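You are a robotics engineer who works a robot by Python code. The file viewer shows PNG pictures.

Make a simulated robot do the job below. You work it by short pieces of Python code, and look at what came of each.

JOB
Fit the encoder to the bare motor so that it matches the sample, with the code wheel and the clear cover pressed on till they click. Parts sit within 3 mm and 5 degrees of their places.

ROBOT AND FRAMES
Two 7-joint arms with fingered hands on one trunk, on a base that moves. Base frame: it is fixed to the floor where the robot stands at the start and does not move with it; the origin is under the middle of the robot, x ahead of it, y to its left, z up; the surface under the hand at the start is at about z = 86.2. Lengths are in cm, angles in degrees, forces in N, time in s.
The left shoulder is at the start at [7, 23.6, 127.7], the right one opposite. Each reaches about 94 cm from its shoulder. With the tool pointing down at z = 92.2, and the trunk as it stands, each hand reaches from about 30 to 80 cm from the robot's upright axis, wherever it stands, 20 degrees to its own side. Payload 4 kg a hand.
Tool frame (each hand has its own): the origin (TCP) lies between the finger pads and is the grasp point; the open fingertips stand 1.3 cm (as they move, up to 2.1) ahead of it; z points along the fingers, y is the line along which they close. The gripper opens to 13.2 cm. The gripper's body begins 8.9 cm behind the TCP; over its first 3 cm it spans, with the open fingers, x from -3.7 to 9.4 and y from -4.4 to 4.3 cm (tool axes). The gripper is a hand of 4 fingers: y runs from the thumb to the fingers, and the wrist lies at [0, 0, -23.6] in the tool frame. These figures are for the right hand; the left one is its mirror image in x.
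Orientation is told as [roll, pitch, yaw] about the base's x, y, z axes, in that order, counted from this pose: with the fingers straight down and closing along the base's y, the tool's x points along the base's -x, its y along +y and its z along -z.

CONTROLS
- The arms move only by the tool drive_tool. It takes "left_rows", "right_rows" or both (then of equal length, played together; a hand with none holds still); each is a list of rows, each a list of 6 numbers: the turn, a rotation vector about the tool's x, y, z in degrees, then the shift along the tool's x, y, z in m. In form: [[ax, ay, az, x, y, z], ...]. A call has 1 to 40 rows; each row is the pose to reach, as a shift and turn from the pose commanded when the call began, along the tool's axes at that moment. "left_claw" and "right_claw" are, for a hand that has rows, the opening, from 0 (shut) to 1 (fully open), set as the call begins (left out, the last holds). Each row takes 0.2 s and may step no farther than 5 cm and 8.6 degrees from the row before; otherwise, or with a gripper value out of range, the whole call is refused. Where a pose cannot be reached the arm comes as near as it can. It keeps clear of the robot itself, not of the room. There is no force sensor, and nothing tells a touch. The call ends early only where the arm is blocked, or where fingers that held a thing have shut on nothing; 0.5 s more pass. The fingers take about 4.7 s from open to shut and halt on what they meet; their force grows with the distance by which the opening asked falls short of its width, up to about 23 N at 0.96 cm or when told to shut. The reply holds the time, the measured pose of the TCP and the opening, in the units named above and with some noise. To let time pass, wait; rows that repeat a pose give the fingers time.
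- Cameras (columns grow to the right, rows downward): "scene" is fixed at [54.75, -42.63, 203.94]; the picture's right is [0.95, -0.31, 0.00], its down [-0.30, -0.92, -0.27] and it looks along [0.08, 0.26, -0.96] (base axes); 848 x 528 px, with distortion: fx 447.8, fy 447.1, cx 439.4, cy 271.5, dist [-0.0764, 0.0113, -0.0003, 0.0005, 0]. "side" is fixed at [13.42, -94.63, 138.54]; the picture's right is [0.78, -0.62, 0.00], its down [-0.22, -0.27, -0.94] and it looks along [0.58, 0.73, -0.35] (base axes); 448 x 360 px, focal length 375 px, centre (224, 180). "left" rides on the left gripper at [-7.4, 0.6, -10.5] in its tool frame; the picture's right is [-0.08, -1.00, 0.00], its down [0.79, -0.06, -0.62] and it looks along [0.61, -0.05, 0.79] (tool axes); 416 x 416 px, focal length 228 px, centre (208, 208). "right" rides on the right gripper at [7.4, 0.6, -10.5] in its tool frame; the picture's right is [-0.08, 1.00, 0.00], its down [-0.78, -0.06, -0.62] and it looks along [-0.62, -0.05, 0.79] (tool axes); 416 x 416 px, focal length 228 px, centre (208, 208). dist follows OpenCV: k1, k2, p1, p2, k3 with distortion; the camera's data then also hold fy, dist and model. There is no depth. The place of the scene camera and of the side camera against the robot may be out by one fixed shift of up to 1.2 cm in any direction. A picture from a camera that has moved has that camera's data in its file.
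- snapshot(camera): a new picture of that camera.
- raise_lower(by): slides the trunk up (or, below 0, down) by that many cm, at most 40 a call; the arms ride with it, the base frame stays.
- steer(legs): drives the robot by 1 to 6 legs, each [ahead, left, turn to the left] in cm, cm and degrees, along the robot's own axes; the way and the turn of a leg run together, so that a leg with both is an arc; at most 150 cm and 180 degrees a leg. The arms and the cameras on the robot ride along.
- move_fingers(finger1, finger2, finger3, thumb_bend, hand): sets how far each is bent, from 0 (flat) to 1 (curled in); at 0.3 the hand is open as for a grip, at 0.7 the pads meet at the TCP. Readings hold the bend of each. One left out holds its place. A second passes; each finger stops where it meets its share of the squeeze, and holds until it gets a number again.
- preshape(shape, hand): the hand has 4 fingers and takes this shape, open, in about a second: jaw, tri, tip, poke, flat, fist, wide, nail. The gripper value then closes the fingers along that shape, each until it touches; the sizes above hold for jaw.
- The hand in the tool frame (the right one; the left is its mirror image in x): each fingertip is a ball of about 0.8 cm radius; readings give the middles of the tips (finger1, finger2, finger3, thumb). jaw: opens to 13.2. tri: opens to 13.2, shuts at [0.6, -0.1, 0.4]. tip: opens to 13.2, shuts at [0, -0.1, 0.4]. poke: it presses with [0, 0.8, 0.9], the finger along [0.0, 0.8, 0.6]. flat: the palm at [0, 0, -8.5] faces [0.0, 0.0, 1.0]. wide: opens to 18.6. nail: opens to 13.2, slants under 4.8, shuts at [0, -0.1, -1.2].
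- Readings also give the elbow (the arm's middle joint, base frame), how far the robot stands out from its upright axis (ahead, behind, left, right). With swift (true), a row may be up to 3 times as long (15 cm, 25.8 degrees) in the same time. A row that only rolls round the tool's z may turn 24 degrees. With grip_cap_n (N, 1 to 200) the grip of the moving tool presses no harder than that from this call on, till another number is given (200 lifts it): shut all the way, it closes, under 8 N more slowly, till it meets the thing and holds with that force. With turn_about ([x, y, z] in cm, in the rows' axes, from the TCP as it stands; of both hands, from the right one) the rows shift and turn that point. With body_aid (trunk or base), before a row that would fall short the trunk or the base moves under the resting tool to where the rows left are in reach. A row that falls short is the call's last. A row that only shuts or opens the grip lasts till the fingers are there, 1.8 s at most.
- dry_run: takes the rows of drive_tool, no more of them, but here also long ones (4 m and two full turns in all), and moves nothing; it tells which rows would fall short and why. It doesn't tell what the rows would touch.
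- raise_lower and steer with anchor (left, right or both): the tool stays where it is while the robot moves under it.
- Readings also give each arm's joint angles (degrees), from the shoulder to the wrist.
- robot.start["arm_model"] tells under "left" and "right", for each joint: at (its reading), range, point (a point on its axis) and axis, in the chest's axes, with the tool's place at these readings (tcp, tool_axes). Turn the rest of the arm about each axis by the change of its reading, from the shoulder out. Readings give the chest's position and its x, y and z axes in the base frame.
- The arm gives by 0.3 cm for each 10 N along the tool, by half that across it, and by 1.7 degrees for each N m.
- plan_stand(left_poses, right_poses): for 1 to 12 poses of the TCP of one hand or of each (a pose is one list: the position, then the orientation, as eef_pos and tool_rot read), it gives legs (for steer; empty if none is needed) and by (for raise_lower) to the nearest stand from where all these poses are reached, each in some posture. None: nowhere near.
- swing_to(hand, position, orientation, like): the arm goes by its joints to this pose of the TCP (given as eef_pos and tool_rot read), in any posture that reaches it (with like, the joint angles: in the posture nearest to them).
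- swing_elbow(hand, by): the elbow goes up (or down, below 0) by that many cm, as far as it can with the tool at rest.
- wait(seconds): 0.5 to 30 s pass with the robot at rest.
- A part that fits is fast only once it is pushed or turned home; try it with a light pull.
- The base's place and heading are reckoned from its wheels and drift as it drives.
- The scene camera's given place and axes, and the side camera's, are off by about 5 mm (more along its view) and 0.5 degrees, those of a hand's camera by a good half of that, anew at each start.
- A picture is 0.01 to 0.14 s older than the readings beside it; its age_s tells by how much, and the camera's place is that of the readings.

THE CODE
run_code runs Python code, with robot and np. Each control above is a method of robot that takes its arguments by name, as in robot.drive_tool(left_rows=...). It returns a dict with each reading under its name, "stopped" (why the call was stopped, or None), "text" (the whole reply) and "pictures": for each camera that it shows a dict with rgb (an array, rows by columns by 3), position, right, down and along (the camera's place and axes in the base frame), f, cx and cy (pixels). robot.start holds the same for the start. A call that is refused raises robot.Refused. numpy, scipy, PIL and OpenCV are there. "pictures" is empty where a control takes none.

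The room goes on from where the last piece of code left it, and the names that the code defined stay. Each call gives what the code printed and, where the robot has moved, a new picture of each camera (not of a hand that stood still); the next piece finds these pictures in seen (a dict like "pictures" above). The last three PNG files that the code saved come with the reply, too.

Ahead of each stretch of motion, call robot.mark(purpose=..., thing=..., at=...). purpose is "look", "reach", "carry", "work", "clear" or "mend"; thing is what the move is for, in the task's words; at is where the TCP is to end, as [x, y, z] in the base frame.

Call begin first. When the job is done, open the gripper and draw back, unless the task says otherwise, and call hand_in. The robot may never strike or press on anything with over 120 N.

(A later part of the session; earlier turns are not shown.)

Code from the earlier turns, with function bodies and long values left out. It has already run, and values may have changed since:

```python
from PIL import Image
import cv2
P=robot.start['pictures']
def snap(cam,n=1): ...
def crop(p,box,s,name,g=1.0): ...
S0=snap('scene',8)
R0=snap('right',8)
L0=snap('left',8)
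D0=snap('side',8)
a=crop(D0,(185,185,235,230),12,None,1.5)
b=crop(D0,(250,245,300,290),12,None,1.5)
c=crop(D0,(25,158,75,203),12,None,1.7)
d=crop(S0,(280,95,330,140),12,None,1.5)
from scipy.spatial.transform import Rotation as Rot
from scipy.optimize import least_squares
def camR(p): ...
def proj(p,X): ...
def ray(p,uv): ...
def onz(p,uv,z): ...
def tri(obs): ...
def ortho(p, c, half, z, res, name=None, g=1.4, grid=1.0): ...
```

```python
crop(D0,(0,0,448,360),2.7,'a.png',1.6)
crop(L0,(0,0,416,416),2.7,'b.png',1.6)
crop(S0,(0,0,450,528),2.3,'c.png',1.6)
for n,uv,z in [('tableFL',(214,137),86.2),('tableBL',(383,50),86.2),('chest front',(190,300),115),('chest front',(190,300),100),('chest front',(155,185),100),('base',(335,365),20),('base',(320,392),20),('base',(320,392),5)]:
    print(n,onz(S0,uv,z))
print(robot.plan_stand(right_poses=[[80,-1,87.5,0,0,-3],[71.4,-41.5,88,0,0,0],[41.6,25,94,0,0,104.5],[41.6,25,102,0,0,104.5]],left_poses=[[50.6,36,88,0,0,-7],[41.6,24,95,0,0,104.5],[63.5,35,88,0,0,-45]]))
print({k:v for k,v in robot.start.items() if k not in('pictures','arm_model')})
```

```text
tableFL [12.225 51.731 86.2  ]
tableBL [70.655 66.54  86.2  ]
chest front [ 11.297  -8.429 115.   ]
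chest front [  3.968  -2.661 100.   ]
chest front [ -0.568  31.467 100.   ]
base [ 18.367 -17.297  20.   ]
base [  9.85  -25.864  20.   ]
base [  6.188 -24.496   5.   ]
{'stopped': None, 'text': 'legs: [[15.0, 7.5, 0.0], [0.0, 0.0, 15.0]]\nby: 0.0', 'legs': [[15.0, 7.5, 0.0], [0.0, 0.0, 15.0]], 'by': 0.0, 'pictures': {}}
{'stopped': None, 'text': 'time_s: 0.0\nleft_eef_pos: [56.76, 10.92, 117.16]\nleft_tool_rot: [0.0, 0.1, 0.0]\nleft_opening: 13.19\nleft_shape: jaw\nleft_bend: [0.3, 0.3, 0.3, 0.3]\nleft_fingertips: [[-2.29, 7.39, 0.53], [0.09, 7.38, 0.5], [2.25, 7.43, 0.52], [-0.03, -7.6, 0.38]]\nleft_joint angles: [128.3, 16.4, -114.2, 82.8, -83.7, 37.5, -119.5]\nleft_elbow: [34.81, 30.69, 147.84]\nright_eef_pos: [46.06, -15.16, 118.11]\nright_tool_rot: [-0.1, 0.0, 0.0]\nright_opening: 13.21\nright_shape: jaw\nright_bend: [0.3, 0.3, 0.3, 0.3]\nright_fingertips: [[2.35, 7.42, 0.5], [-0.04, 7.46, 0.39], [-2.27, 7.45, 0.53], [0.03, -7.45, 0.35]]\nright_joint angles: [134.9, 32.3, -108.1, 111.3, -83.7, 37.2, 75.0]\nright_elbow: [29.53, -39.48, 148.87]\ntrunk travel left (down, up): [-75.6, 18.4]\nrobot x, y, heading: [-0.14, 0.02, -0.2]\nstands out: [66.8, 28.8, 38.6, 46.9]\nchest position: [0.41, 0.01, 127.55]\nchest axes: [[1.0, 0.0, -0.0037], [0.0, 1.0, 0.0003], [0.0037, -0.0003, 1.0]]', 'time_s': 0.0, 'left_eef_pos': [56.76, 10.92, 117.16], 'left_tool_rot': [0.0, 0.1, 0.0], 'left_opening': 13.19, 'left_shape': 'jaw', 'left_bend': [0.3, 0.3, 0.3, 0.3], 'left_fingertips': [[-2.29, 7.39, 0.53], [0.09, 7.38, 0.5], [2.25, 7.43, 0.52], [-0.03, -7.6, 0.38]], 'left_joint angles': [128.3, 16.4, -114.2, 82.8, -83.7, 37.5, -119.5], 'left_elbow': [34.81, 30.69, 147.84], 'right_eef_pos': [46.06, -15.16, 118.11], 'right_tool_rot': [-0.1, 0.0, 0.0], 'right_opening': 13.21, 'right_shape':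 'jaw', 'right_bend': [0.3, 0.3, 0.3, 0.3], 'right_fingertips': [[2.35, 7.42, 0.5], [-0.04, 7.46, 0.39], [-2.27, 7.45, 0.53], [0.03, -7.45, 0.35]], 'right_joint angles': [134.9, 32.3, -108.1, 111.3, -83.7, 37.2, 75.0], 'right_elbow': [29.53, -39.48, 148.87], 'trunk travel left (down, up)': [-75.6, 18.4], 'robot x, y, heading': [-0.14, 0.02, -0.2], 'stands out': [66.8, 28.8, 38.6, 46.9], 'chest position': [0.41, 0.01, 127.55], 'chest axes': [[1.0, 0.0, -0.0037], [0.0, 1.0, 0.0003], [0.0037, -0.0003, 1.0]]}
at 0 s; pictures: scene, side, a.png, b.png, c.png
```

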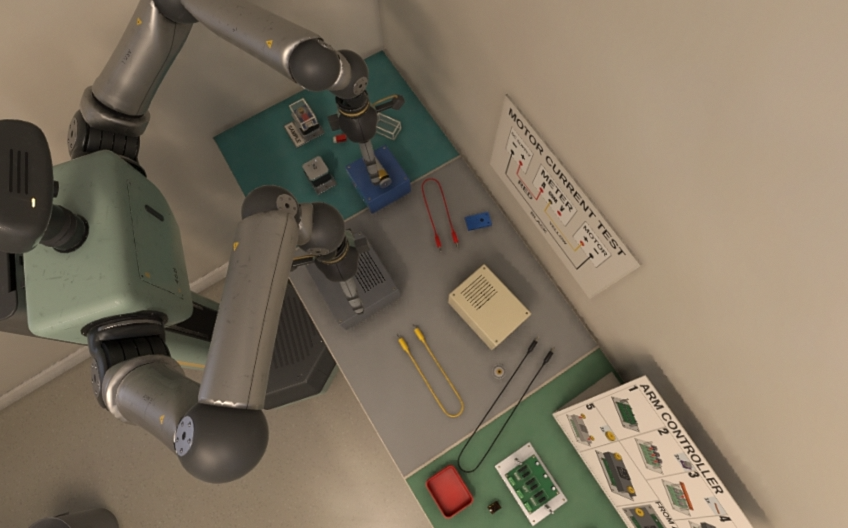

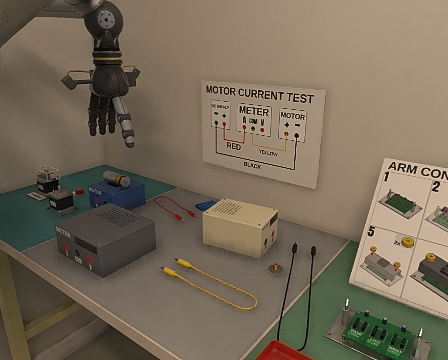

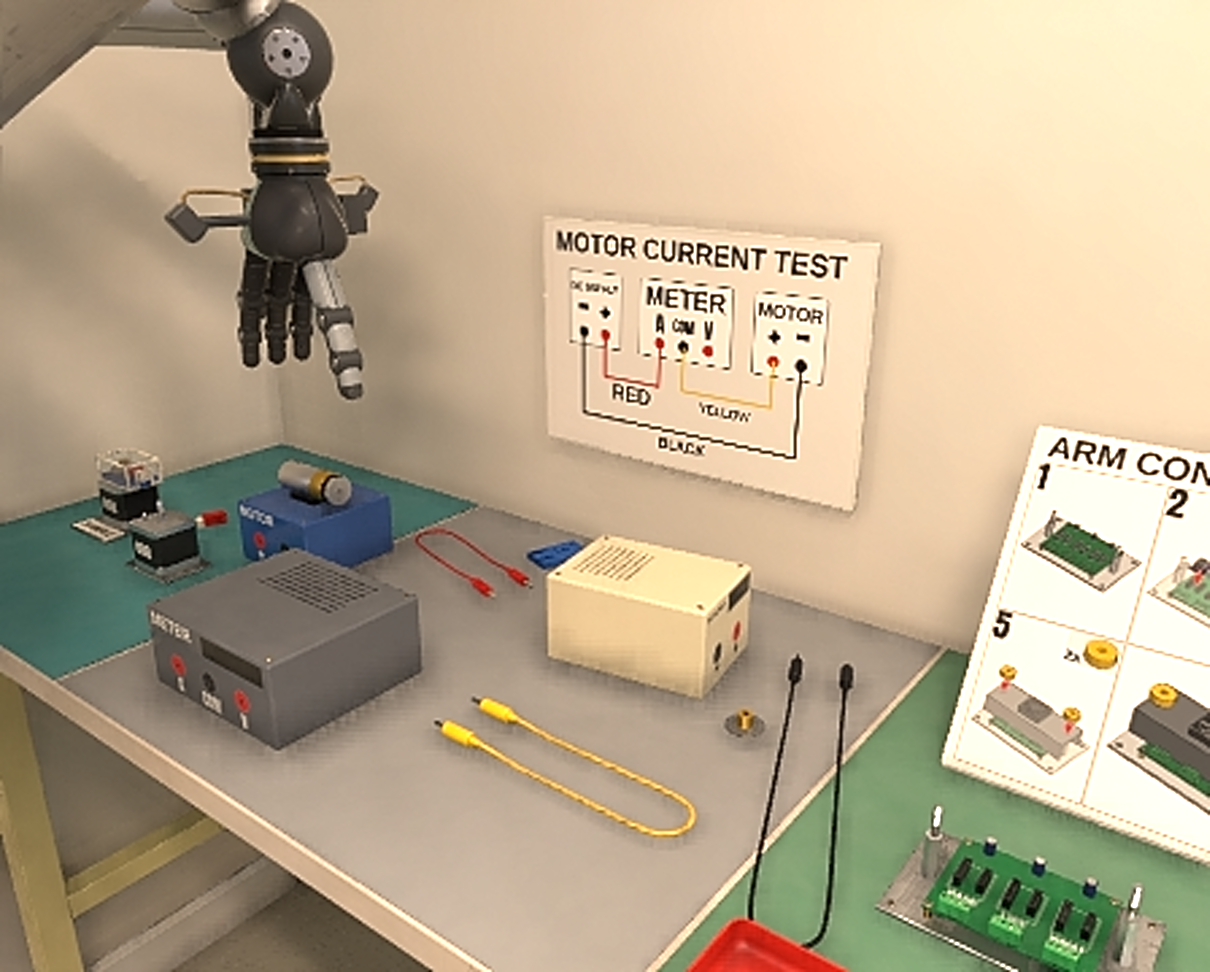

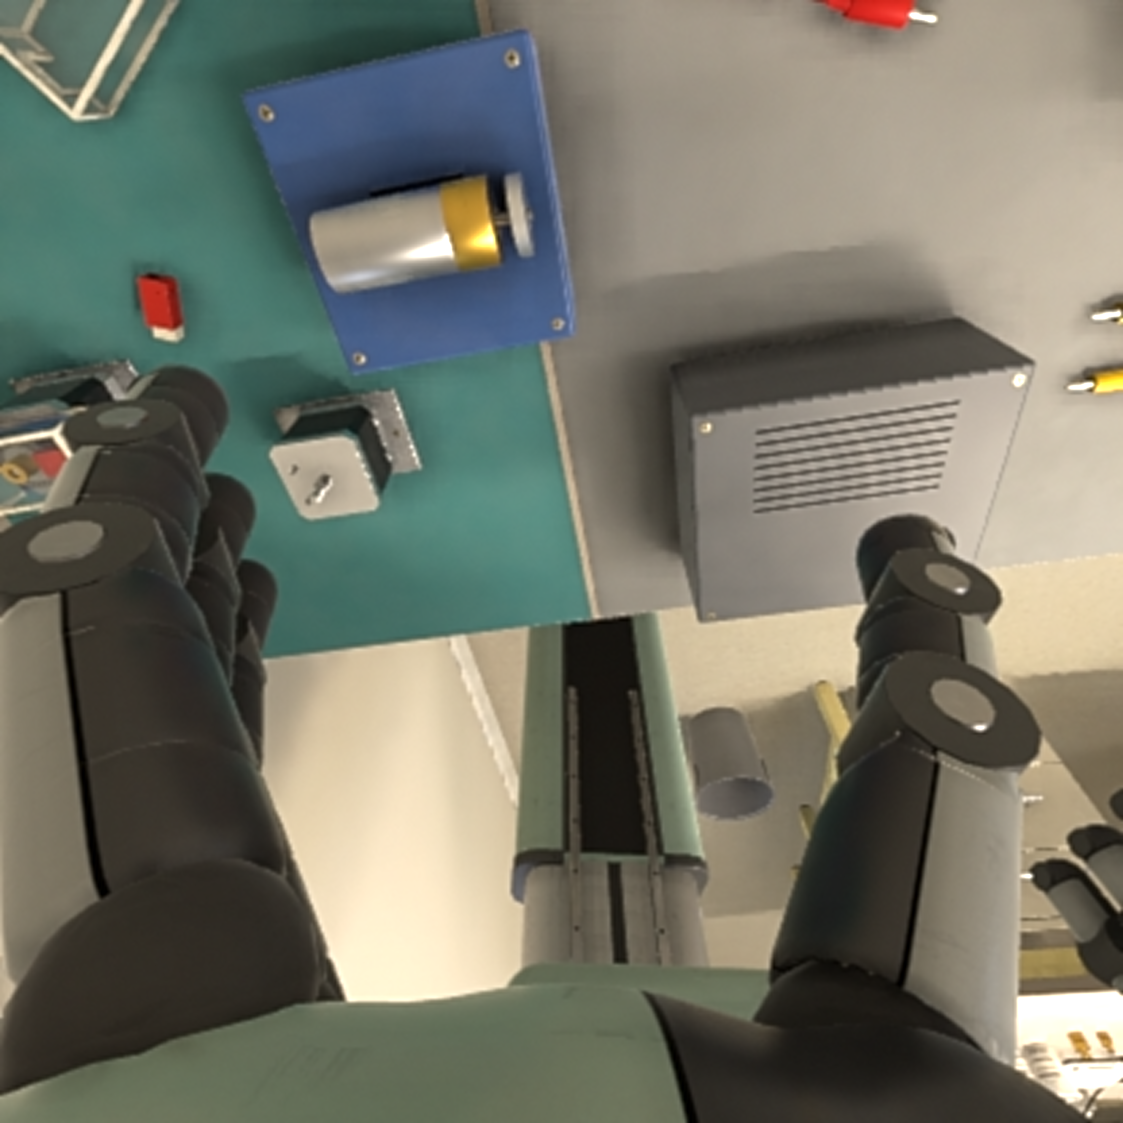

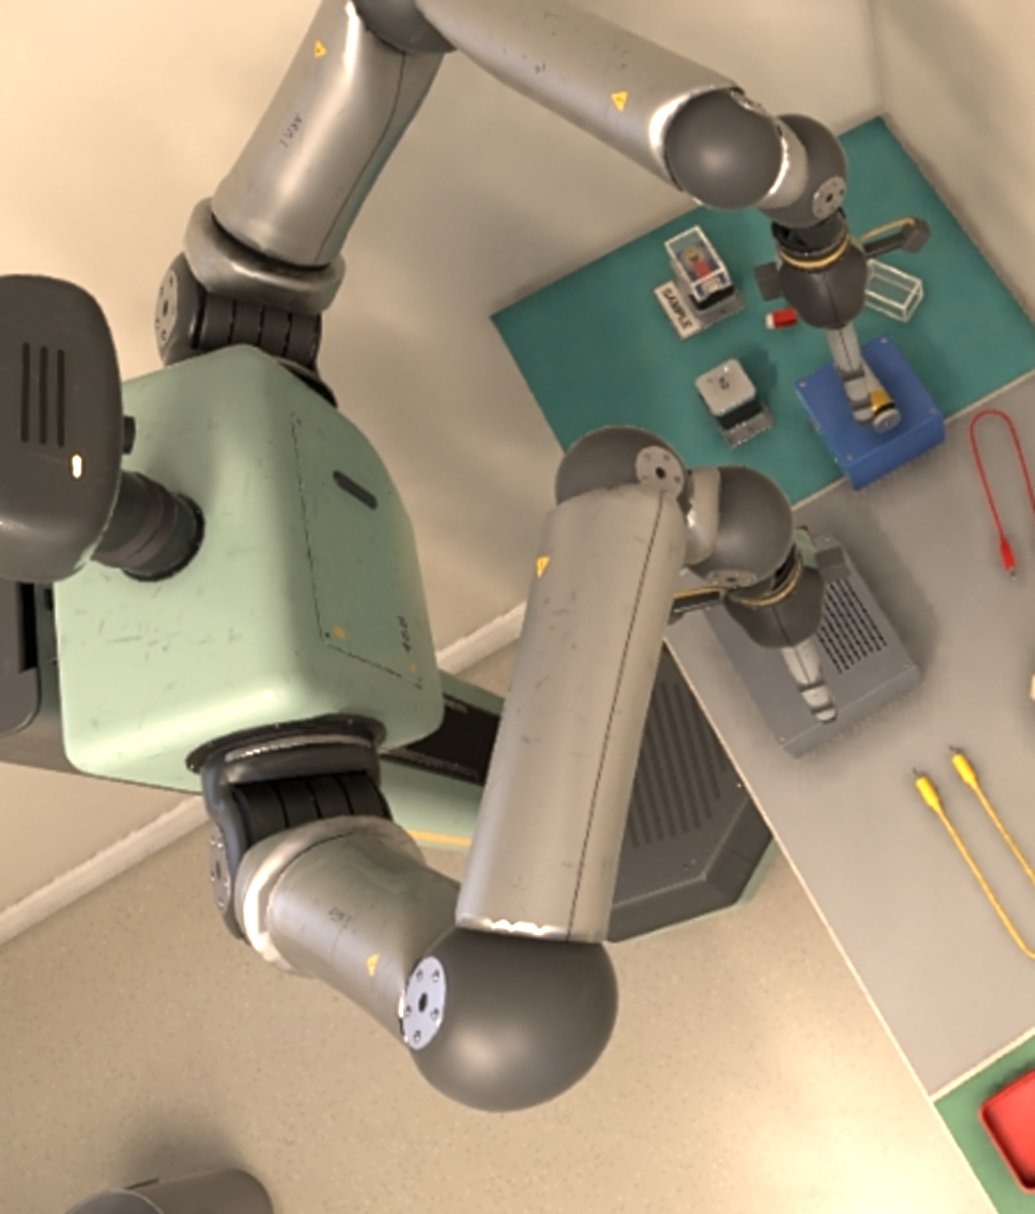

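```python
AM=robot.start['arm_model']
R_0=np.diag([-1.,1,-1])
def Rtool(rpy): return Rot.from_euler('xyz',rpy,degrees=True).as_matrix()@R_0
def rpy_of(R): return Rot.from_matrix(R@R_0).as_euler('xyz',degrees=True)
def Rz(a): return Rot.from_euler('z',a,degrees=True).as_matrix()
def rod(a,t):
    K=np.array([[0,-a[2],a[1]],[a[2],0,-a[0]],[-a[1],a[0],0]]); return np.eye(3)+np.sin(t)*K+(1-np.cos(t))*K@K
MM={h:(np.array(AM[h]['at']),np.array(AM[h]['point']),np.array(AM[h]['axis'])/np.linalg.norm(AM[h]['axis'],axis=1)[:,None],np.array(AM[h]['tcp']),np.array(AM[h]['tool_axes']).T,np.array(AM[h]['range'])) for h in AM}
def fk(h,q):
    at,pt,ax,tcp,TA,rg=MM[h]; R=np.eye(3); t=np.zeros(3); pts=[]
    for i in range(7):
        pts.append(R@pt[i]+t)
        Ri=rod(ax[i],np.radians(q[i]-at[i])); t=t+R@(pt[i]-Ri@pt[i]); R=R@Ri
    return R@tcp+t,R@TA,np.array(pts)
def ik(h,pos,Rw,base,q0,w=0.002):
    Rb=Rz(base[2]); c=np.array([base[0],base[1],base[3]])+Rb@np.array([.55,0,0])
    p=Rb.T@(np.array(pos)-c); R=Rb.T@Rw; rg=MM[h][5]
    def f(q):
        a,b,_=fk(h,q); return np.r_[a-p,30*Rot.from_matrix(b@R.T).as_rotvec(),w*(q-q0)]
    s=least_squares(f,np.clip(q0,rg[:,0]+.01,rg[:,1]-.01),bounds=(rg[:,0],rg[:,1]),max_nfev=40)
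    pts=fk(h,s.x)[2]@Rb.T+c
    return s.x,np.linalg.norm(s.fun[:6]),pts
nL=np.array([-.245,.969,0]); nB=np.array([.969,.245,0])
TR=[('plate',[80,-1,87.7],-3),('plate hi',[76,-1,100],-3),('motor',[41.6,25,94],104.5),('motor hi',[41.6,25,102],104.5),('wheel',[71.4,-41.5,88],30),('sensor',[50.6,36,88],-7),('cover',[63.5,35,89],-45)]
TL=[('sensor',[50.6,36,88],-7),('sensor hi',[50.6,36,102],-7),('motor',[41.6,24,95],104.5),('motor hi',[41.6,24,102],104.5),('cover',[63.5,35,89],-45),('cover hi',[63.5,35,102],-45)]
for base in [(10,0,15,127.55),(14,3,15,127.55),(12,0,25,127.55),(14,-3,25,127.55),(14,0,20,135)]:
    print(base)
    for h,T in(('right',TR),('left',TL)):
        q=MM[h][0]
        for n,p,y in T:
            q,e,pts=ik(h,p,Rtool([0,0,y]),base,q)
            print('  ',h,n,q.round(0),'err %.2f'%e,'elbow',pts[3].round(0),'wall %.1f'%(45.6-pts[3]@nL))
print(robot.dry_run(left_rows=[[0,0,0,0.06,0.25,0.15]]))
```

```text
(10, 0, 15, 127.55)
   right plate [  95.   12. -127.   53.  -63.   25.   63.] err 0.00 elbow [ 58. -17. 129.] wall 76.0
   right plate hi [ 109.   20. -121.   73.  -72.   25.   69.] err 0.00 elbow [ 56. -22. 137.] wall 80.3
   right motor [ 108.  -17. -110.   94.  -63.   16.   22.] err 0.01 elbow [ 50.  -0. 137.] wall 57.9
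   right motor hi [ 116.  -14. -103.   95.  -68.   23.   22.] err 0.00 elbow [ 49.  -2. 141.] wall 59.4
   right wheel [ 108.   68. -133.   80.  -65.   11.   -2.] err 0.00 elbow [ 46. -47. 130.] wall 102.5
   right sensor [ 80. -23. -92.  51. -81.  -9.  95.] err 3.65 elbow [ 48.   3. 122.] wall 54.6
   right cover [  90.  -23. -114.   39.  -67.   17.  127.] err 5.18 elbow [ 49.   3. 126.] wall 54.8
   left sensor [ 107.   40. -130.  109.  -58.    3. -137.] err 0.00 elbow [ 32.  52. 134.] wall 3.5
   left sensor hi [ 123.   43. -125.  114.  -71.   17. -135.] err 0.00 elbow [ 28.  52. 141.] wall 2.2
   left motor [ 111.   35. -117.  135.  -68.    2.    6.] err 0.00 elbow [ 34.  49. 137.] wall 6.4
   left motor hi [ 120.   37. -111.  137.  -71.   14.    7.] err 0.00 elbow [ 31.  49. 141.] wall 5.3
   left cover [ 111.   16. -147.   83.  -41.   26. -172.] err 0.00 elbow [ 40.  41. 137.] wall 16.2
   left cover hi [ 126.   16. -147.   88.  -46.   37. -172.] err 0.00 elbow [ 36.  40. 146.] wall 15.9
(14, 3, 15, 127.55)
   right plate [  99.   22. -126.   72.  -61.   18.   70.] err 0.00 elbow [ 62. -20. 131.] wall 79.7
   right plate hi [ 113.   28. -121.   88.  -71.   21.   76.] err 0.00 elbow [ 60. -24. 139.] wall 83.0
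   right motor [ 112.  -17. -111.  105.  -58.   14.   32.] err 0.00 elbow [ 53.   2. 139.] wall 56.2
   right motor hi [ 120.  -13. -103.  106.  -62.   23.   32.] err 0.00 elbow [ 52.   0. 144.] wall 58.3
   right wheel [ 112.   76. -134.   86.  -68.    7.   -6.] err 0.00 elbow [ 46. -47. 130.] wall 102.6
   right sensor [ 79. -23. -92.  58. -84.  -9. 102.] err 1.52 elbow [ 52.   6. 122.] wall 52.6
   right cover [  87.  -23. -104.   40.  -76.    8.  124.] err 2.23 elbow [ 52.   6. 125.] wall 52.7
   left sensor [ 107.   41. -129.  119.  -60.   -1. -130.] err 0.00 elbow [ 35.  55. 134.] wall 1.0
   left sensor hi [ 124.   45. -122.  125.  -71.   16. -126.] err 0.00 elbow [ 31.  55. 141.] wall -0.4
   left motor [ 111.   30. -116.  142.  -66.   -0.   17.] err 0.00 elbow [ 40.  50. 138.] wall 7.1
   left motor hi [105.  35. -92. 144. -84.  13.  18.] err 0.14 elbow [ 38.  52. 135.] wall 4.4
   left cover [ 113.   18. -145.   94.  -42.   19. -166.] err 0.00 elbow [ 43.  44. 139.] wall 13.1
   left cover hi [ 129.   20. -142.   99.  -49.   31. -167.] err 0.00 elbow [ 39.  44. 147.] wall 12.0
(12, 0, 25, 127.55)
   right plate [ 100.   33. -127.   76.  -61.   16.   72.] err 0.00 elbow [ 63. -21. 131.] wall 81.1
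   right plate hi [ 114.   38. -123.   91.  -72.   19.   78.] err 0.00 elbow [ 61. -25. 138.] wall 84.4
   right motor [ 111.   -9. -113.  105.  -59.   14.   33.] err 0.00 elbow [ 54.   3. 138.] wall 56.2
   right motor hi [ 119.   -6. -106.  106.  -63.   22.   34.] err 0.00 elbow [ 53.   0. 143.] wall 58.2
   right wheel [ 104.   91. -119.   88.  -75.    0.   -8.] err 0.00 elbow [ 45. -49. 127.] wall 104.0
   right sensor [ 83. -19. -97.  51. -82.  -3. 103.] err 0.00 elbow [ 51.   8. 123.] wall 50.2
   right cover [  96.  -23. -137.   41.  -57.   39.  143.] err 0.20 elbow [ 50.   9. 128.] wall 49.2
   left sensor [ 105.   28. -127.  104.  -58.    6. -138.] err 0.00 elbow [ 31.  50. 134.] wall 4.4
   left sensor hi [ 120.   31. -121.  109.  -68.   19. -137.] err 0.00 elbow [ 27.  50. 142.] wall 3.6
   left motor [ 108.   25. -112.  130.  -69.    3.    2.] err 0.00 elbow [ 32.  49. 136.] wall 6.3
   left motor hi [ 116.   27. -106.  132.  -72.   15.    4.] err 0.00 elbow [ 29.  49. 141.] wall 5.6
   left cover [ 110.    2. -147.   77.  -37.   30. -171.] err 0.00 elbow [ 39.  38. 137.] wall 18.0
   left cover hi [ 124.    4. -144.   82.  -43.   41. -172.] err 0.00 elbow [ 35.  38. 145.] wall 17.7
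(14, -3, 25, 127.55)
   right plate [ 100.   31. -126.   78.  -61.   14.   76.] err 0.00 elbow [ 65. -22. 131.] wall 83.1
   right plate hi [ 114.   36. -121.   93.  -72.   18.   83.] err 0.00 elbow [ 63. -26. 138.] wall 86.1
   right motor [ 108.  -14. -111.   98.  -63.   14.   33.] err 0.00 elbow [ 54.   2. 137.] wall 56.8
   right motor hi [ 116.  -11. -103.  100.  -67.   22.   33.] err 0.00 elbow [ 54.   0. 142.] wall 58.6
   right wheel [ 100.   93. -115.   97.  -76.   -2.   -1.] err 0.00 elbow [ 46. -52. 127.] wall 107.6
   right sensor [ 81. -23. -94.  47. -83.  -6. 101.] err 1.13 elbow [ 51.   6. 123.] wall 51.8
   right cover [  94.  -23. -129.   41.  -61.   32.  141.] err 1.80 elbow [ 52.   6. 128.] wall 52.3
   left sensor [ 106.   33. -129.  107.  -58.    5. -142.] err 0.00 elbow [ 30.  49. 134.] wall 5.3
   left sensor hi [ 122.   36. -123.  112.  -68.   19. -140.] err 0.00 elbow [ 26.  49. 142.] wall 4.6
   left motor [ 110.   31. -116.  134.  -67.    2.   -1.] err 0.00 elbow [ 31.  48. 137.] wall 6.8
   left motor hi [ 119.   33. -110.  136.  -70.   14.    1.] err 0.00 elbow [ 28.  48. 142.] wall 6.1
   left cover [ 111.    7. -147.   82.  -38.   27. -172.] err 0.71 elbow [ 39.  38. 138.] wall 18.6
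   left cover hi [ 127.    8. -147.   87.  -40.   39. -172.] err 0.36 elbow [ 36.  37. 146.] wall 19.0
(14, 0, 20, 135)
   right plate [  91.   23. -127.   68.  -55.   14.   72.] err 0.00 elbow [ 64. -19. 134.] wall 79.9
   right plate hi [ 105.   31. -123.   89.  -66.   14.   80.] err 0.00 elbow [ 63. -24. 142.] wall 84.2
   right motor [  99.  -17. -116.   96.  -61.    6.   29.] err 0.00 elbow [ 54.   4. 139.] wall 55.5
   right motor hi [ 107.  -14. -107.  101.  -66.   12.   31.] err 0.00 elbow [ 55.   2. 144.] wall 57.1
   right wheel [  97.   80. -130.   87.  -58.    3.   -3.] err 0.00 elbow [ 48. -48. 134.] wall 104.4
   right sensor [ 66. -23. -86.  44. -81. -24.  91.] err 1.82 elbow [ 50.   5. 123.] wall 52.5
   right cover [ 54. -23. -28.  29. -59. -77.  68.] err 1.90 elbow [ 49.   4. 119.] wall 54.1
   left sensor [  98.   34. -133.  106.  -51.   -3. -139.] err 0.00 elbow [ 35.  51. 137.] wall 4.4
   left sensor hi [ 115.   39. -127.  117.  -63.    8. -134.] err 0.00 elbow [ 31.  52. 145.] wall 2.3
   left motor [  99.   29. -120.  132.  -65.  -11.    3.] err 0.00 elbow [ 37.  49. 139.] wall 7.2
   left motor hi [ 108.   31. -115.  138.  -69.    0.    8.] err 0.00 elbow [ 35.  50. 144.] wall 6.3
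   left cover [ 103.   11. -147.   81.  -37.   19. -171.] err 0.00 elbow [ 43.  41. 140.] wall 16.6
   left cover hi [ 119.   14. -144.   91.  -43.   27. -170.] err 0.00 elbow [ 40.  42. 149.] wall 15.0
{'stopped': None, 'text': 'every row is in reach\nleft fingertips at the last pose, as now bent (base frame): [[52.9, 43.3, 101.8], [50.6, 43.3, 101.8], [48.3, 43.3, 101.8], [50.6, 28.3, 101.9]]', 'every row is in reach': '', 'left fingertips at the last pose, as now bent (base frame)': [[52.9, 43.3, 101.8], [50.6, 43.3, 101.8], [48.3, 43.3, 101.8], [50.6, 28.3, 101.9]], 'pictures': {}}
at 0 s; pictures: scene, side
```

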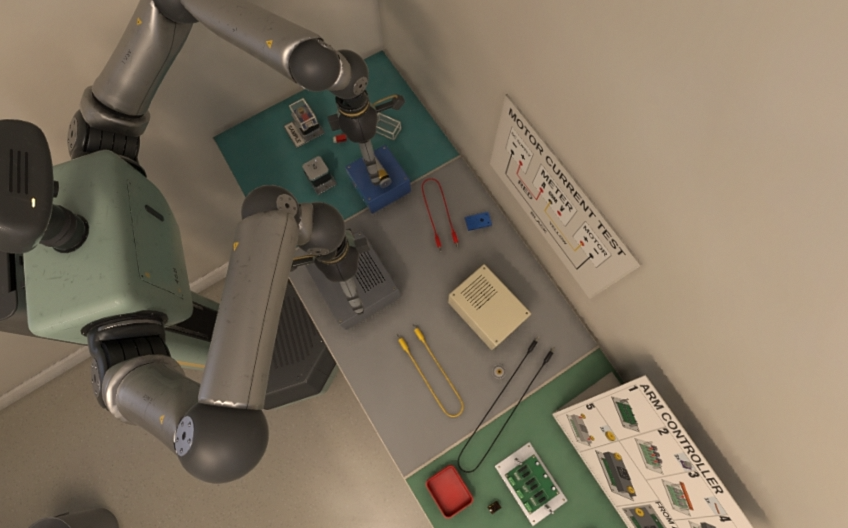

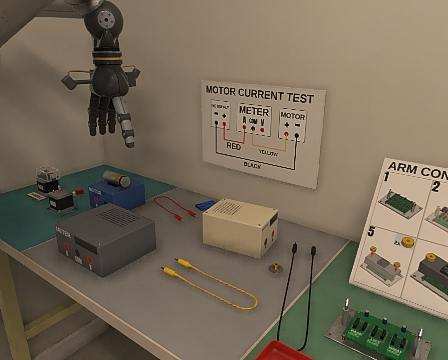

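```python
print('baseboard',[ (onz(S0,uv,0)@nL).round(1) for uv in [(0,412),(80,366),(228,272)]])
for base in [(12,2,38,135.5),(11,1,35,135.5),(12,2,38,137.5)]:
    print(base); q=MM['right'][0]
    for n,p,y in TR+[('cover135',[63.5,35,89],135),('motor284',[41.6,25,96],284.5)]:
        if n=='motor284': q=q.copy(); q[6]=-140
        q,e,pts=ik('right',p,Rtool([0,0,y]),base,q if n in('motor284',) else np.r_[MM['right'][0][:6],75-y+38])
        print('  ',n,q.round(0),'err %.2f'%e,'elbow',pts[3].round(0))
# left rest pose in robot frame (base at the start)
for tcp,yaw,tilt in [([28,19,96],125,10),([27,20,95],125,5),([29,21,96],120,12)]:
    Rw=Rz(yaw)@Rot.from_euler('y',tilt,degrees=True).as_matrix()@R_0
    for j7 in(-100,0,100):
        q,e,pts=ik('left',tcp,Rw,(0,0,0,136.5),np.array([-30,5,-15,135,0,-100,j7]))
        if e<.05:
            W=lambda X:np.array([12,2,0])+Rz(38)@X
            print(tcp,yaw,tilt,q.round(0),'z',Rw[:,2],'elbow',pts[3].round(0),'wrist',pts[5].round(0),'world tcp',W(np.array(tcp)).round(1),'cam',W(tcp+Rw@[-7.4,.6,-10.5]).round(1))
```

```text
baseboard [np.float64(45.8), np.float64(45.1), np.float64(48.4)]
(12, 2, 38, 135.5)
   plate [  96.   54. -134.   84.  -52.    8.   72.] err 0.00 elbow [ 66. -19. 136.]
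   plate hi [ 117.   61. -135.  102.  -67.    8.   79.] err 0.00 elbow [ 64. -24. 142.]
   motor [  96.    7. -117.  113.  -64.   -4.   37.] err 0.00 elbow [ 60.   8. 138.]
   motor hi [ 106.    9. -110.  119.  -67.    5.   42.] err 0.00 elbow [ 60.   7. 144.]
   wheel [  89.  107. -121.   83.  -58.    4.  -14.] err 0.00 elbow [ 47. -44. 134.]
   sensor [  90.   -2. -123.   76.  -58.    7.  126.] err 0.00 elbow [ 57.  12. 134.]
   cover [  91.    2. -128.   62.  -55.   18.  148.] err 0.00 elbow [ 59.  10. 134.]
   cover135 [  91.    2. -128.   62.  -55.   18.  -32.] err 0.00 elbow [ 59.  10. 134.]
   motor284 [ 104.    5. -121.  116.  -58.    1. -139.] err 0.00 elbow [ 59.   9. 142.]
(11, 1, 35, 135.5)
   plate [  97.   45. -138.   79.  -48.   13.   75.] err 0.00 elbow [ 65. -18. 136.]
   plate hi [ 114.   53. -134.   97.  -64.   11.   79.] err 0.00 elbow [ 63. -24. 143.]
   motor [  96.    4. -116.  108.  -63.   -2.   33.] err 0.00 elbow [ 58.   6. 138.]
   motor hi [ 106.    6. -110.  114.  -67.    7.   37.] err 0.00 elbow [ 58.   5. 144.]
   wheel [  95.  101. -126.   82.  -60.    3.  -12.] err 0.00 elbow [ 47. -45. 133.]
   sensor [  89.   -8. -124.   69.  -57.   11.  122.] err 0.00 elbow [ 54.  11. 134.]
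   cover [  90.   -6. -132.   52.  -54.   24.  145.] err 0.00 elbow [ 55.  10. 133.]
   cover135 [  90.   -6. -133.   52.  -54.   25.  -34.] err 0.00 elbow [ 55.  10. 133.]
   motor284 [ 106.    0. -123.  111.  -54.    4. -142.] err 0.00 elbow [ 57.   7. 144.]
(12, 2, 38, 137.5)
   plate [  96.   51. -138.   82.  -47.    9.   74.] err 0.00 elbow [ 66. -18. 138.]
   plate hi [ 114.   61. -136.  101.  -64.    7.   79.] err 0.00 elbow [ 64. -24. 143.]
   motor [  94.    6. -118.  111.  -63.   -6.   36.] err 0.00 elbow [ 60.   8. 139.]
   motor hi [ 103.    9. -112.  118.  -66.    3.   41.] err 0.00 elbow [ 60.   7. 145.]
   wheel [  89.  104. -126.   82.  -53.    5.  -13.] err 0.00 elbow [ 48. -43. 136.]
   sensor [  87.   -3. -124.   74.  -57.    7.  125.] err 0.00 elbow [ 56.  13. 134.]
   cover [  89.    1. -130.   60.  -54.   18.  148.] err 0.00 elbow [ 58.  11. 135.]
   cover135 [  89.    1. -130.   60.  -54.   18.  -32.] err 0.00 elbow [ 58.  11. 135.]
   motor284 [ 102.    4. -123.  114.  -56.   -1. -140.] err 0.00 elbow [ 59.   9. 143.]
at 0 s; pictures: none, as the robot has not moved
```

```python
for q in ([0,0,0,90,0,0,0],[0,0,0,90,0,-60,0],[-30,5,-15,135,0,-100,0],[-30,5,-15,140,0,-100,90],[-15,5,-15,130,0,-105,90]):
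    p,R,pts=fk('left',np.array(q,float)); print(q,p,rpy_of(R),R[:,2],'elbow',pts[3],'j5',pts[4],'j6',pts[5])
```

```text
[0, 0, 0, 90, 0, 0, 0] [ 69.31   23.584 -37.598] [ 90.207  -0.007 -89.997] [1.    0.    0.004] elbow [  9.793  23.58  -34.674] j5 [ 37.827  23.576 -37.711] j6 [ 45.67   23.575 -37.68 ]
[0, 0, 0, 90, 0, -60, 0] [ 57.562  23.579 -58.112] [ 30.207  -0.008 -90.003] [ 0.503 -0.    -0.864] elbow [  9.793  23.58  -34.674] j5 [ 37.827  23.576 -37.711] j6 [ 45.67   23.575 -37.68 ]
[-30, 5, -15, 135, 0, -100, 0] [ 27.824  14.862 -48.828] [   4.985   -3.195 -105.485] [ 0.069 -0.077 -0.995] elbow [ -8.067  25.8   -31.548] j5 [ 18.864  18.582 -27.34 ] j6 [ 26.195  16.667 -25.313]
[-30, 5, -15, 140, 0, -100, 90] [ 29.181  14.675 -45.5  ] [ -3.243  -9.969 -14.923] [ 0.152 -0.099 -0.983] elbow [ -8.067  25.8   -31.548] j5 [ 18.444  18.838 -24.93 ] j6 [ 25.586  17.013 -22.251]
[-15, 5, -15, 130, 0, -105, 90] [ 37.045  15.686 -45.592] [  0.88   -9.429 -15.92 ] [ 0.162 -0.03  -0.986] elbow [  0.608  25.799 -34.249] j5 [ 26.373  18.382 -25.518] j6 [ 33.23   16.392 -22.272]
at 0 s; pictures: none, as the robot has not moved
```

```python
B=(11.5,1.5,36,137.55)
mot=np.array([41.6,25.5,93])
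for tcpw,tilt in [([20.5,27,94],10),([20,26,94],12),([20,24,95],15),([20,28,94],8)]:
    d=mot-np.array(tcpw); yaw=np.degrees(np.arctan2(d[1],d[0]))+180
    Rw=Rz(yaw)@Rot.from_euler('y',tilt,degrees=True).as_matrix()@R_0
    q,e,pts=ik('left',tcpw,Rw,B,np.array([-25,3,-15,135,0,-100,-130.]))
    print(tcpw,round(yaw),q.round(0),'e',round(e,2),Rw[:,2],'elbow',pts[3].round(0),'wall',45.6-pts[3:6]@nL)
tcpw=np.array([20,26,94.]); Rw=Rz(178.7)@Rot.from_euler('y',12,degrees=True).as_matrix()@R_0
qL,e,pts=ik('left',tcpw,Rw,B,np.array([-25,3,-15,135,0,-100,-130.]))
c=np.array([.41,0,137.55])
pr,_,ptr=fk('right',MM['right'][0])
p0=fk('left',MM['left'][0])[0]+c; p1=fk('left',qL)[0]+c
for s in np.linspace(0,1,11):
    p,R,pts=fk('left',MM['left'][0]*(1-s)+qL*s); p=p+c; u=(p1-p0)/np.linalg.norm(p1-p0)
    print(round(s,1),p.round(0),'dev',np.linalg.norm(np.cross(p-p0,u)).round(1),'elbow',(pts[3]+c).round(0),'wrist',(pts[5]+c).round(0),R[:,2].round(2))
```

```text
[20.5, 27, 94] 176 [  20.   46.  -95.  144.   84. -100. -119.] e 2.91 [ 0.173 -0.012 -0.985] elbow [ -3.  48. 113.] wall [-2.077 24.732 23.2  ]
[20, 26, 94] 179 [  21.   46. -101.  144.   84.  -94. -113.] e 3.59 [ 0.208 -0.005 -0.978] elbow [ -3.  48. 113.] wall [-1.998 25.306 24.235]
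[20, 24, 95] 184 [-43. -20.   6. 144. -84. -91. -57.] e 4.82 [ 0.258  0.018 -0.966] elbow [ -6.   4. 111.] wall [40.507 22.162 27.482]
[20, 28, 94] 173 [  18.   47.  -91.  144.   84. -103. -125.] e 2.68 [ 0.138 -0.016 -0.99 ] elbow [ -4.  48. 113.] wall [-2.254 24.    22.063]
0.0 [ 56.  11. 128.] dev 0.0 elbow [ 34.  31. 158.] wrist [ 56.  11. 151.] [ 0.01 -0.   -1.  ]
0.1 [ 59.   6. 118.] dev 10.0 elbow [ 37.  32. 152.] wrist [ 57.   9. 141.] [ 0.09 -0.14 -0.99]
0.2 [ 59.  -1. 111.] dev 18.1 elbow [ 39.  34. 146.] wrist [ 55.   8. 132.] [ 0.16 -0.36 -0.92]
0.3 [ 56.  -8. 107.] dev 24.0 elbow [ 40.  36. 140.] wrist [ 51.   6. 125.] [ 0.22 -0.58 -0.78]
0.4 [ 54. -12. 106.] dev 27.2 elbow [ 39.  37. 134.] wrist [ 46.   5. 120.] [ 0.32 -0.73 -0.6 ]
0.5 [ 52. -13. 106.] dev 27.4 elbow [ 37.  39. 128.] wrist [ 41.   5. 117.] [ 0.47 -0.77 -0.44]
0.6 [ 51. -10. 106.] dev 24.6 elbow [ 34.  41. 123.] wrist [ 36.   6. 115.] [ 0.64 -0.68 -0.37]
0.7 [ 49.  -4. 104.] dev 19.8 elbow [ 30.  42. 119.] wrist [ 31.   8. 114.] [ 0.74 -0.5  -0.45]
0.8 [44.  3. 99.] dev 14.3 elbow [ 26.  44. 116.] wrist [ 27.  10. 114.] [ 0.71 -0.3  -0.64]
0.9 [35.  9. 94.] dev 8.2 elbow [ 21.  45. 114.] wrist [ 23.  13. 114.] [ 0.5  -0.15 -0.85]
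1.0 [23. 14. 91.] dev 0.0 elbow [ 16.  46. 113.] wrist [ 20.  17. 114.] [ 0.14 -0.11 -0.98]
at 0 s; pictures: none, as the robot has not moved
```

```python
B=(12,2,38,141.55)
for tcpw,tilt in [([21,28,92.5],5),([21,29,92],5),([21,31,93],3),([22,30,93],5)]:
    d=mot-np.array(tcpw); yaw=np.degrees(np.arctan2(d[1],d[0]))+180
    Rw=Rz(yaw)@Rot.from_euler('y',tilt,degrees=True).as_matrix()@R_0
    q,e,pts=ik('left',tcpw,Rw,B,np.array([-35,3,-15,135,0,-90,-130.]))
    print(tcpw,round(yaw),q.round(0),'e',round(e,2),Rw[:,2],'elbow',pts[3].round(0),'wall',45.6-pts[3:6]@nL)
qL=q.copy()
c=np.array([.41,0,141.55])
def path(qa,qb,n=11):
    p0=fk('left',qa)[0]+c; p1=fk('left',qb)[0]+c
    for s in np.linspace(0,1,n):
        p,R,pts=fk('left',qa*(1-s)+qb*s); p=p+c; u=(p1-p0)/np.linalg.norm(p1-p0)
        print(round(s,1),p.round(0),'dev',np.linalg.norm(np.cross(p-p0,u)).round(1),'elbow',(pts[3]+c).round(0),'wrist',(pts[5]+c).round(0),R[:,2].round(2))
path(MM['left'][0],qL)
for n,p,y in TR:
    q,e,pts=ik('right',p,Rtool([0,0,y]),B,np.r_[MM['right'][0][:6],75-y+38]); print('  ',n,q.round(0),'err %.2f'%e,'elbow',pts[3].round(0))
```

```text
[21, 28, 92.5] 173 [ -38.   12.  -19.  140.   -2.  -96. -111.] e 0.0 [ 0.087 -0.011 -0.996] elbow [-16.  19. 113.] wall [23.805 22.919 22.868]
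[21, 29, 92] 170 [ -38.   10.  -16.  139.   -0.  -95. -119.] e 0.0 [ 0.086 -0.015 -0.996] elbow [-15.  17. 113.] wall [25.255 22.538 21.809]
[21, 31, 93] 165 [ -35.    7.  -13.  139.   -1. -101. -128.] e 0.0 [ 0.051 -0.014 -0.999] elbow [-13.  17. 112.] wall [26.181 21.37  20.1  ]
[22, 30, 93] 167 [ -36.    7.  -14.  139.   -0.  -99. -125.] e 0.0 [ 0.085 -0.02  -0.996] elbow [-13.  17. 112.] wall [26.285 22.102 20.978]
0.0 [ 56.  11. 132.] dev 0.0 elbow [ 34.  31. 162.] wrist [ 56.  11. 155.] [ 0.01 -0.   -1.  ]
0.1 [ 55.   2. 121.] dev 11.3 elbow [ 39.  30. 154.] wrist [ 55.   5. 144.] [-0.01 -0.12 -0.99]
0.2 [ 50.  -8. 114.] dev 21.8 elbow [ 41.  29. 145.] wrist [ 51.  -0. 136.] [-0.03 -0.34 -0.94]
0.3 [ 45. -18. 112.] dev 30.9 elbow [ 41.  29. 135.] wrist [ 46.  -4. 131.] [-0.04 -0.59 -0.8 ]
0.4 [ 42. -24. 114.] dev 37.1 elbow [ 38.  28. 127.] wrist [ 41.  -5. 129.] [ 0.03 -0.79 -0.61]
0.5 [ 42. -26. 117.] dev 38.8 elbow [ 33.  28. 119.] wrist [ 38.  -5. 127.] [ 0.19 -0.88 -0.43]
0.6 [ 45. -23. 118.] dev 35.4 elbow [ 26.  27. 113.] wrist [ 36.  -3. 126.] [ 0.41 -0.84 -0.37]
0.7 [ 48. -15. 114.] dev 28.5 elbow [ 17.  27. 108.] wrist [ 34.   1. 125.] [ 0.58 -0.67 -0.46]
0.8 [ 46.  -5. 106.] dev 20.3 elbow [  8.  27. 107.] wrist [ 32.   6. 122.] [ 0.59 -0.45 -0.67]
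0.9 [38.  6. 98.] dev 11.3 elbow [ -2.  27. 108.] wrist [ 29.  11. 119.] [ 0.4  -0.23 -0.89]
1.0 [25. 16. 93.] dev 0.0 elbow [-11.  27. 112.] wrist [ 24.  18. 117.] [ 0.05 -0.07 -1.  ]
   plate [  90.   48. -139.   77.  -41.   10.   75.] err 0.00 elbow [ 67. -16. 139.]
   plate hi [ 109.   59. -137.   99.  -58.    5.   78.] err 0.00 elbow [ 65. -23. 146.]
   motor [  89.    5. -121.  107.  -60.   -9.   33.] err 0.00 elbow [ 60.   9. 140.]
   motor hi [  98.    7. -115.  115.  -65.   -2.   39.] err 0.00 elbow [ 60.   8. 146.]
   wheel [  90.   98. -138.   78.  -43.    9.   -9.] err 0.00 elbow [ 51. -41. 139.]
   sensor [  83.   -5. -126.   68.  -54.    6.  122.] err 0.00 elbow [ 55.  13. 136.]
   cover [  84.   -2. -132.   53.  -51.   18.  147.] err 0.00 elbow [ 57.  11. 136.]
at 0 s; pictures: none, as the robot has not moved
```

```python
def show(r,hs=('left','right')):
    print('stopped',r['stopped'],'t',r.get('time_s'),'base',r.get('robot x, y, heading'),'chest',r.get('chest position'))
    for h in hs:
        print(h,*[ (k,r.get(h+'_'+k)) for k in('eef_pos','tool_rot','opening','shape','bend','fingertips','joint angles','elbow')])
robot.mark(purpose='reach',thing='encoder base plate',at=[46.1,-15.2,118.1])
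r=robot.raise_lower(by=14,anchor='both'); show(r); print(r['text'][:300])
path(np.array(r['left_joint angles']),qL)
```

```text
stopped None t 2.6 base [-0.14, 0.02, -0.2] chest [0.59, -0.05, 141.65]
left ('eef_pos', [56.74, 10.94, 117.17]) ('tool_rot', [0.1, 0.1, 0.0]) ('opening', 13.19) ('shape', 'jaw') ('bend', [0.3, 0.3, 0.3, 0.3]) ('fingertips', [[-2.29, 7.39, 0.53], [0.09, 7.38, 0.5], [2.25, 7.43, 0.52], [-0.03, -7.6, 0.38]]) ('joint angles', [115.3, 19.7, -116.2, 90.8, -72.5, 23.4, -110.7]) ('elbow', [38.07, 32.66, 154.49])
right ('eef_pos', [46.02, -15.19, 118.19]) ('tool_rot', [-0.1, 0.0, 0.0]) ('opening', 13.21) ('shape', 'jaw') ('bend', [0.3, 0.3, 0.3, 0.3]) ('fingertips', [[2.35, 7.42, 0.5], [-0.04, 7.46, 0.39], [-2.27, 7.45, 0.53], [0.03, -7.45, 0.35]]) ('joint angles', [120.7, 33.8, -113.6, 118.5, -73.0, 19.3, 82.4]) ('elbow', [33.71, -40.9, 155.94])
time_s: 2.6
left_eef_pos: [56.74, 10.94, 117.17]
left_tool_rot: [0.1, 0.1, 0.0]
left_opening: 13.19
left_shape: jaw
left_bend: [0.3, 0.3, 0.3, 0.3]
left_fingertips: [[-2.29, 7.39, 0.53], [0.09, 7.38, 0.5], [2.25, 7.43, 0.52], [-0.03, -7.6, 0.38]]
left_joint angles: [115.3, 19.7, -116.2, 90.8, -72.5,
0.0 [ 56.  11. 118.] dev 0.0 elbow [ 38.  33. 155.] wrist [ 56.  11. 141.] [ 0.01 -0.   -1.  ]
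0.1 [ 52.   0. 110.] dev 12.1 elbow [ 40.  32. 147.] wrist [ 52.   5. 133.] [-0.   -0.2  -0.98]
0.2 [ 46. -10. 107.] dev 23.0 elbow [ 41.  31. 138.] wrist [ 47.   0. 128.] [-0.02 -0.44 -0.9 ]
0.3 [ 41. -19. 108.] dev 31.9 elbow [ 39.  30. 130.] wrist [ 41.  -3. 126.] [-0.   -0.67 -0.75]
0.4 [ 39. -24. 112.] dev 37.4 elbow [ 36.  29. 123.] wrist [ 37.  -5. 125.] [ 0.09 -0.82 -0.57]
0.5 [ 41. -25. 115.] dev 38.1 elbow [ 30.  29. 116.] wrist [ 35.  -4. 125.] [ 0.26 -0.86 -0.43]
0.6 [ 44. -21. 115.] dev 33.8 elbow [ 23.  28. 111.] wrist [ 33.  -2. 125.] [ 0.45 -0.79 -0.41]
0.7 [ 46. -14. 111.] dev 26.0 elbow [ 15.  28. 108.] wrist [ 32.   1. 124.] [ 0.58 -0.63 -0.52]
0.8 [ 44.  -4. 105.] dev 17.2 elbow [  6.  27. 107.] wrist [ 31.   6. 121.] [ 0.56 -0.42 -0.71]
0.9 [37.  6. 97.] dev 8.8 elbow [ -3.  27. 108.] wrist [ 28.  12. 119.] [ 0.38 -0.22 -0.9 ]
1.0 [25. 16. 93.] dev 0.0 elbow [-11.  27. 112.] wrist [ 24.  18. 117.] [ 0.05 -0.07 -1.  ]
at 3 s; pictures: scene, side
```

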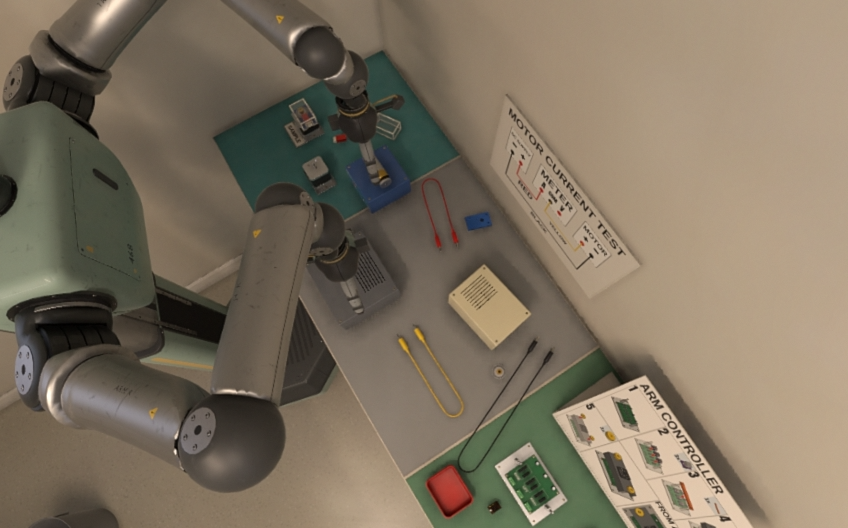

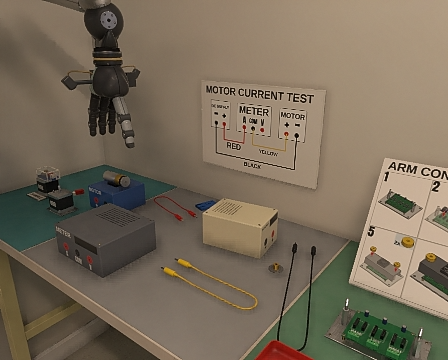

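```python
from scipy.optimize import minimize
qa=np.array(r['left_joint angles'])
HP=np.array([[x,y,z] for x in(-3.5,3.5) for y in(-8.5,8.2) for z in(1.3,-6)]+[[-9.4,0,-10.5],[0,0,-20],[0,-5,-23],[0,5,-23]])
def clear(P):
    # distance to boxes: meter, motor, blue box, table, right hand
    out=[]
    for lo,hi in[((30,-19,80),(54,7,95)),((37,21,80),(46,30,96)),((47,10,80),(66,29,97.5)),((15,-100,70),(100,60,86.2)),((36,-24,116),(51,-6,155))]:
        d=np.maximum(np.maximum(np.array(lo)-P,P-np.array(hi)),0); out.append(np.linalg.norm(d,axis=1).min())
    return np.array(out)
def cost(qv,v=False):
    J=0
    for a,b in((qa,qv),(qv,qL)):
        p0=fk('left',a)[0]+c; p1=fk('left',b)[0]+c; u=(p1-p0)/np.linalg.norm(p1-p0); pp=p0
        for s in np.linspace(0,1,7):
            p,R,pts=fk('left',a*(1-s)+b*s); p=p+c; cl=clear(p+HP@R.T)
            dev=np.linalg.norm(np.cross(p-p0,u)); wall=45.6-(pts[3]+c)@nL
            J+=np.linalg.norm(p-pp)+.03*dev**2+np.sum(np.maximum(np.array([7,7,7,5,8])-cl,0)**2)+max(16-wall,0)**2+10*(1+R[2,2]); pp=p
            if v: print(p.round(0),'dev %.1f wall %.1f'%(dev,wall),cl.round(1),'elbow',(pts[3]+c).round(0),R[:,2].round(2))
    return J
rg=MM['left'][5]
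s=minimize(cost,np.array([50,10,-55,90,-55,-60,-90.]),method='L-BFGS-B',bounds=[(a+8,b-8) for a,b in rg],options=dict(maxiter=60))
qv=s.x; print(qv,s.fun); cost(qv,True)
```

```text
[ 94.698  34.909 -67.504 107.497 -76.    -41.924 -91.595] 251.42914959832572
[ 56.  11. 118.] dev 0.0 wall 23.2 [21.3 21.5 18.8 30.1  8.7] elbow [ 38.  33. 155.] [ 0.01 -0.   -1.  ]
[ 58.   8. 119.] dev 2.7 wall 22.0 [22.5 22.8 18.9 30.2  7. ] elbow [ 38.  34. 153.] [ 0.15 -0.06 -0.99]
[ 61.   6. 121.] dev 4.6 wall 20.7 [24.  25.5 20.1 31.4  6.6] elbow [ 38.  35. 152.] [ 0.31 -0.12 -0.94]
[ 63.   5. 124.] dev 5.6 wall 19.3 [26.2 29.2 22.4 33.7  7.6] elbow [ 38.  37. 150.] [ 0.47 -0.18 -0.87]
[ 66.   5. 129.] dev 5.3 wall 17.9 [29.9 33.5 25.7 37.   9.6] elbow [ 38.  38. 148.] [ 0.62 -0.21 -0.76]
[ 68.   6. 134.] dev 3.5 wall 16.4 [34.7 38.2 29.9 41.2 11.9] elbow [ 37.  40. 147.] [ 0.76 -0.21 -0.62]
[ 69.   9. 140.] dev 0.0 wall 14.8 [40.3 43.  34.9 46.1 14.5] elbow [ 37.  41. 145.] [ 0.88 -0.18 -0.45]
[ 69.   9. 140.] dev 0.0 wall 14.8 [40.3 43.  34.9 46.1 14.5] elbow [ 37.  41. 145.] [ 0.88 -0.18 -0.45]
[ 66.   0. 131.] dev 10.3 wall 17.2 [29.5 35.8 26.1 36.4  9.3] elbow [ 37.  39. 134.] [ 0.82 -0.36 -0.44]
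[ 62.  -4. 124.] dev 15.2 wall 18.5 [21.3 31.3 21.4 29.5  6.2] elbow [ 34.  36. 123.] [ 0.79 -0.42 -0.44]
[ 58.  -2. 117.] dev 15.5 wall 18.9 [14.6 24.3 14.6 23.3  4.8] elbow [ 25.  34. 114.] [ 0.77 -0.37 -0.51]
[ 51.   3. 109.] dev 13.1 wall 18.4 [ 6.3 17.2  6.5 15.1  7.9] elbow [ 14.  32. 108.] [ 0.68 -0.25 -0.68]
[41.  9. 99.] dev 8.6 wall 17.6 [ 1.3  7.1  2.9  8.1 16.9] elbow [  2.  29. 108.] [ 0.44 -0.13 -0.89]
[25. 16. 93.] dev 0.0 wall 16.9 [ 9.2  4.  13.2  5.2 26. ] elbow [-11.  27. 112.] [ 0.05 -0.07 -1.  ]
at 3 s; pictures: none, as the robot has not moved
```

```python
from scipy.interpolate import PchipInterpolator
CMD={}; LAST={}
def sync(r,hs=('left','right')):
    for h in hs: CMD[h]=np.r_[r[h+'_eef_pos'],r[h+'_tool_rot']].astype(float)
sync(r)
def plan(h,wps,v=3.5,w=7.0,n=None):
    # wps: [x,y,z,roll,pitch,yaw]; smooth path, eased ends
    W=np.array([CMD[h]]+[list(x) for x in wps],float)
    seg=np.maximum(np.linalg.norm(np.diff(W[:,:3],axis=0),axis=1)/v,np.linalg.norm(np.diff(W[:,3:],axis=0),axis=1)/w)+1e-6
    t=np.r_[0,np.cumsum(seg)]; f=PchipInterpolator(t,W)
    tt=np.linspace(0,t[-1],400); Q=f(tt)
    L=np.r_[0,np.cumsum(np.maximum(np.linalg.norm(np.diff(Q[:,:3],axis=0),axis=1)/v,np.linalg.norm(np.diff(Q[:,3:],axis=0),axis=1)/w)+1e-9)]
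    if n is None: n=int(np.ceil(L[-1]+(1.5 if L[-1]>2 else 0)))
    sp=np.ones(n)
    if n>3: sp[0]=.5; sp[-1]=.35; sp[-2]=.75
    s=np.cumsum(sp)/sp.sum()*L[-1]
    return f(np.interp(s,L,tt))
def rows_of(h,Q):
    R0=Rtool(CMD[h][3:]); p0=CMD[h][:3]
    return [[float(x) for x in np.r_[Rot.from_matrix(R0.T@Rtool(q[3:])).as_rotvec(degrees=True),R0.T@(q[:3]-p0)/100]] for q in Q]
def go(h,wps,v=3.5,w=7.0,claw=None,n=None,hold=0,dry=False,quiet=False,**kw):
    Q=plan(h,wps,v,w,n); Q=np.vstack([Q]+[Q[-1:]]*hold); a={h+'_rows':rows_of(h,Q)}
    if dry:
        print(len(Q),robot.dry_run(**a)['text']); return Q
    if claw is not None: a[h+'_claw']=float(claw)
    r=robot.drive_tool(**a,**kw); CMD[h]=Q[-1].copy(); LAST['r']=r
    if not quiet or r['stopped']: show(r,(h,))
    print('cmd',CMD[h],'off',np.array(r[h+'_eef_pos'])-CMD[h][:3])
    return r
robot.mark(purpose='clear',thing='left arm, away from the bare motor',at=[25,16,93.5])
go('left',[[55,9,104,0,0,120]],dry=True)
r=go('left',[[55,9,104,0,0,120]],w=8)
print('wall',45.6-np.array(r['left_elbow'])@nL)
```

```text
19 every row is in reach
left fingertips at the last pose, as now bent (base frame): [[47.3, 7.2, 103.6], [48.5, 5.2, 103.6], [49.6, 3.3, 103.6], [61.5, 12.7, 103.7]]
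stopped None t 7.2 base [-0.14, 0.02, -0.2] chest [0.53, -0.03, 141.76]
left ('eef_pos', [54.78, 8.99, 104.31]) ('tool_rot', [0.0, -0.1, 120.1]) ('opening', 13.19) ('shape', 'jaw') ('bend', [0.3, 0.3, 0.3, 0.3]) ('fingertips', [[-2.29, 7.39, 0.53], [0.09, 7.38, 0.5], [2.25, 7.43, 0.52], [-0.03, -7.6, 0.38]]) ('joint angles', [97.9, 18.7, -113.1, 89.7, -69.5, 7.4, 10.8]) ('elbow', [40.57, 31.8, 145.14])
cmd [ 55.   9. 104.   0.   0. 120.] off [-0.22 -0.01  0.31]
wall 24.725450000000002
at 7 s; pictures: scene, left, side
```

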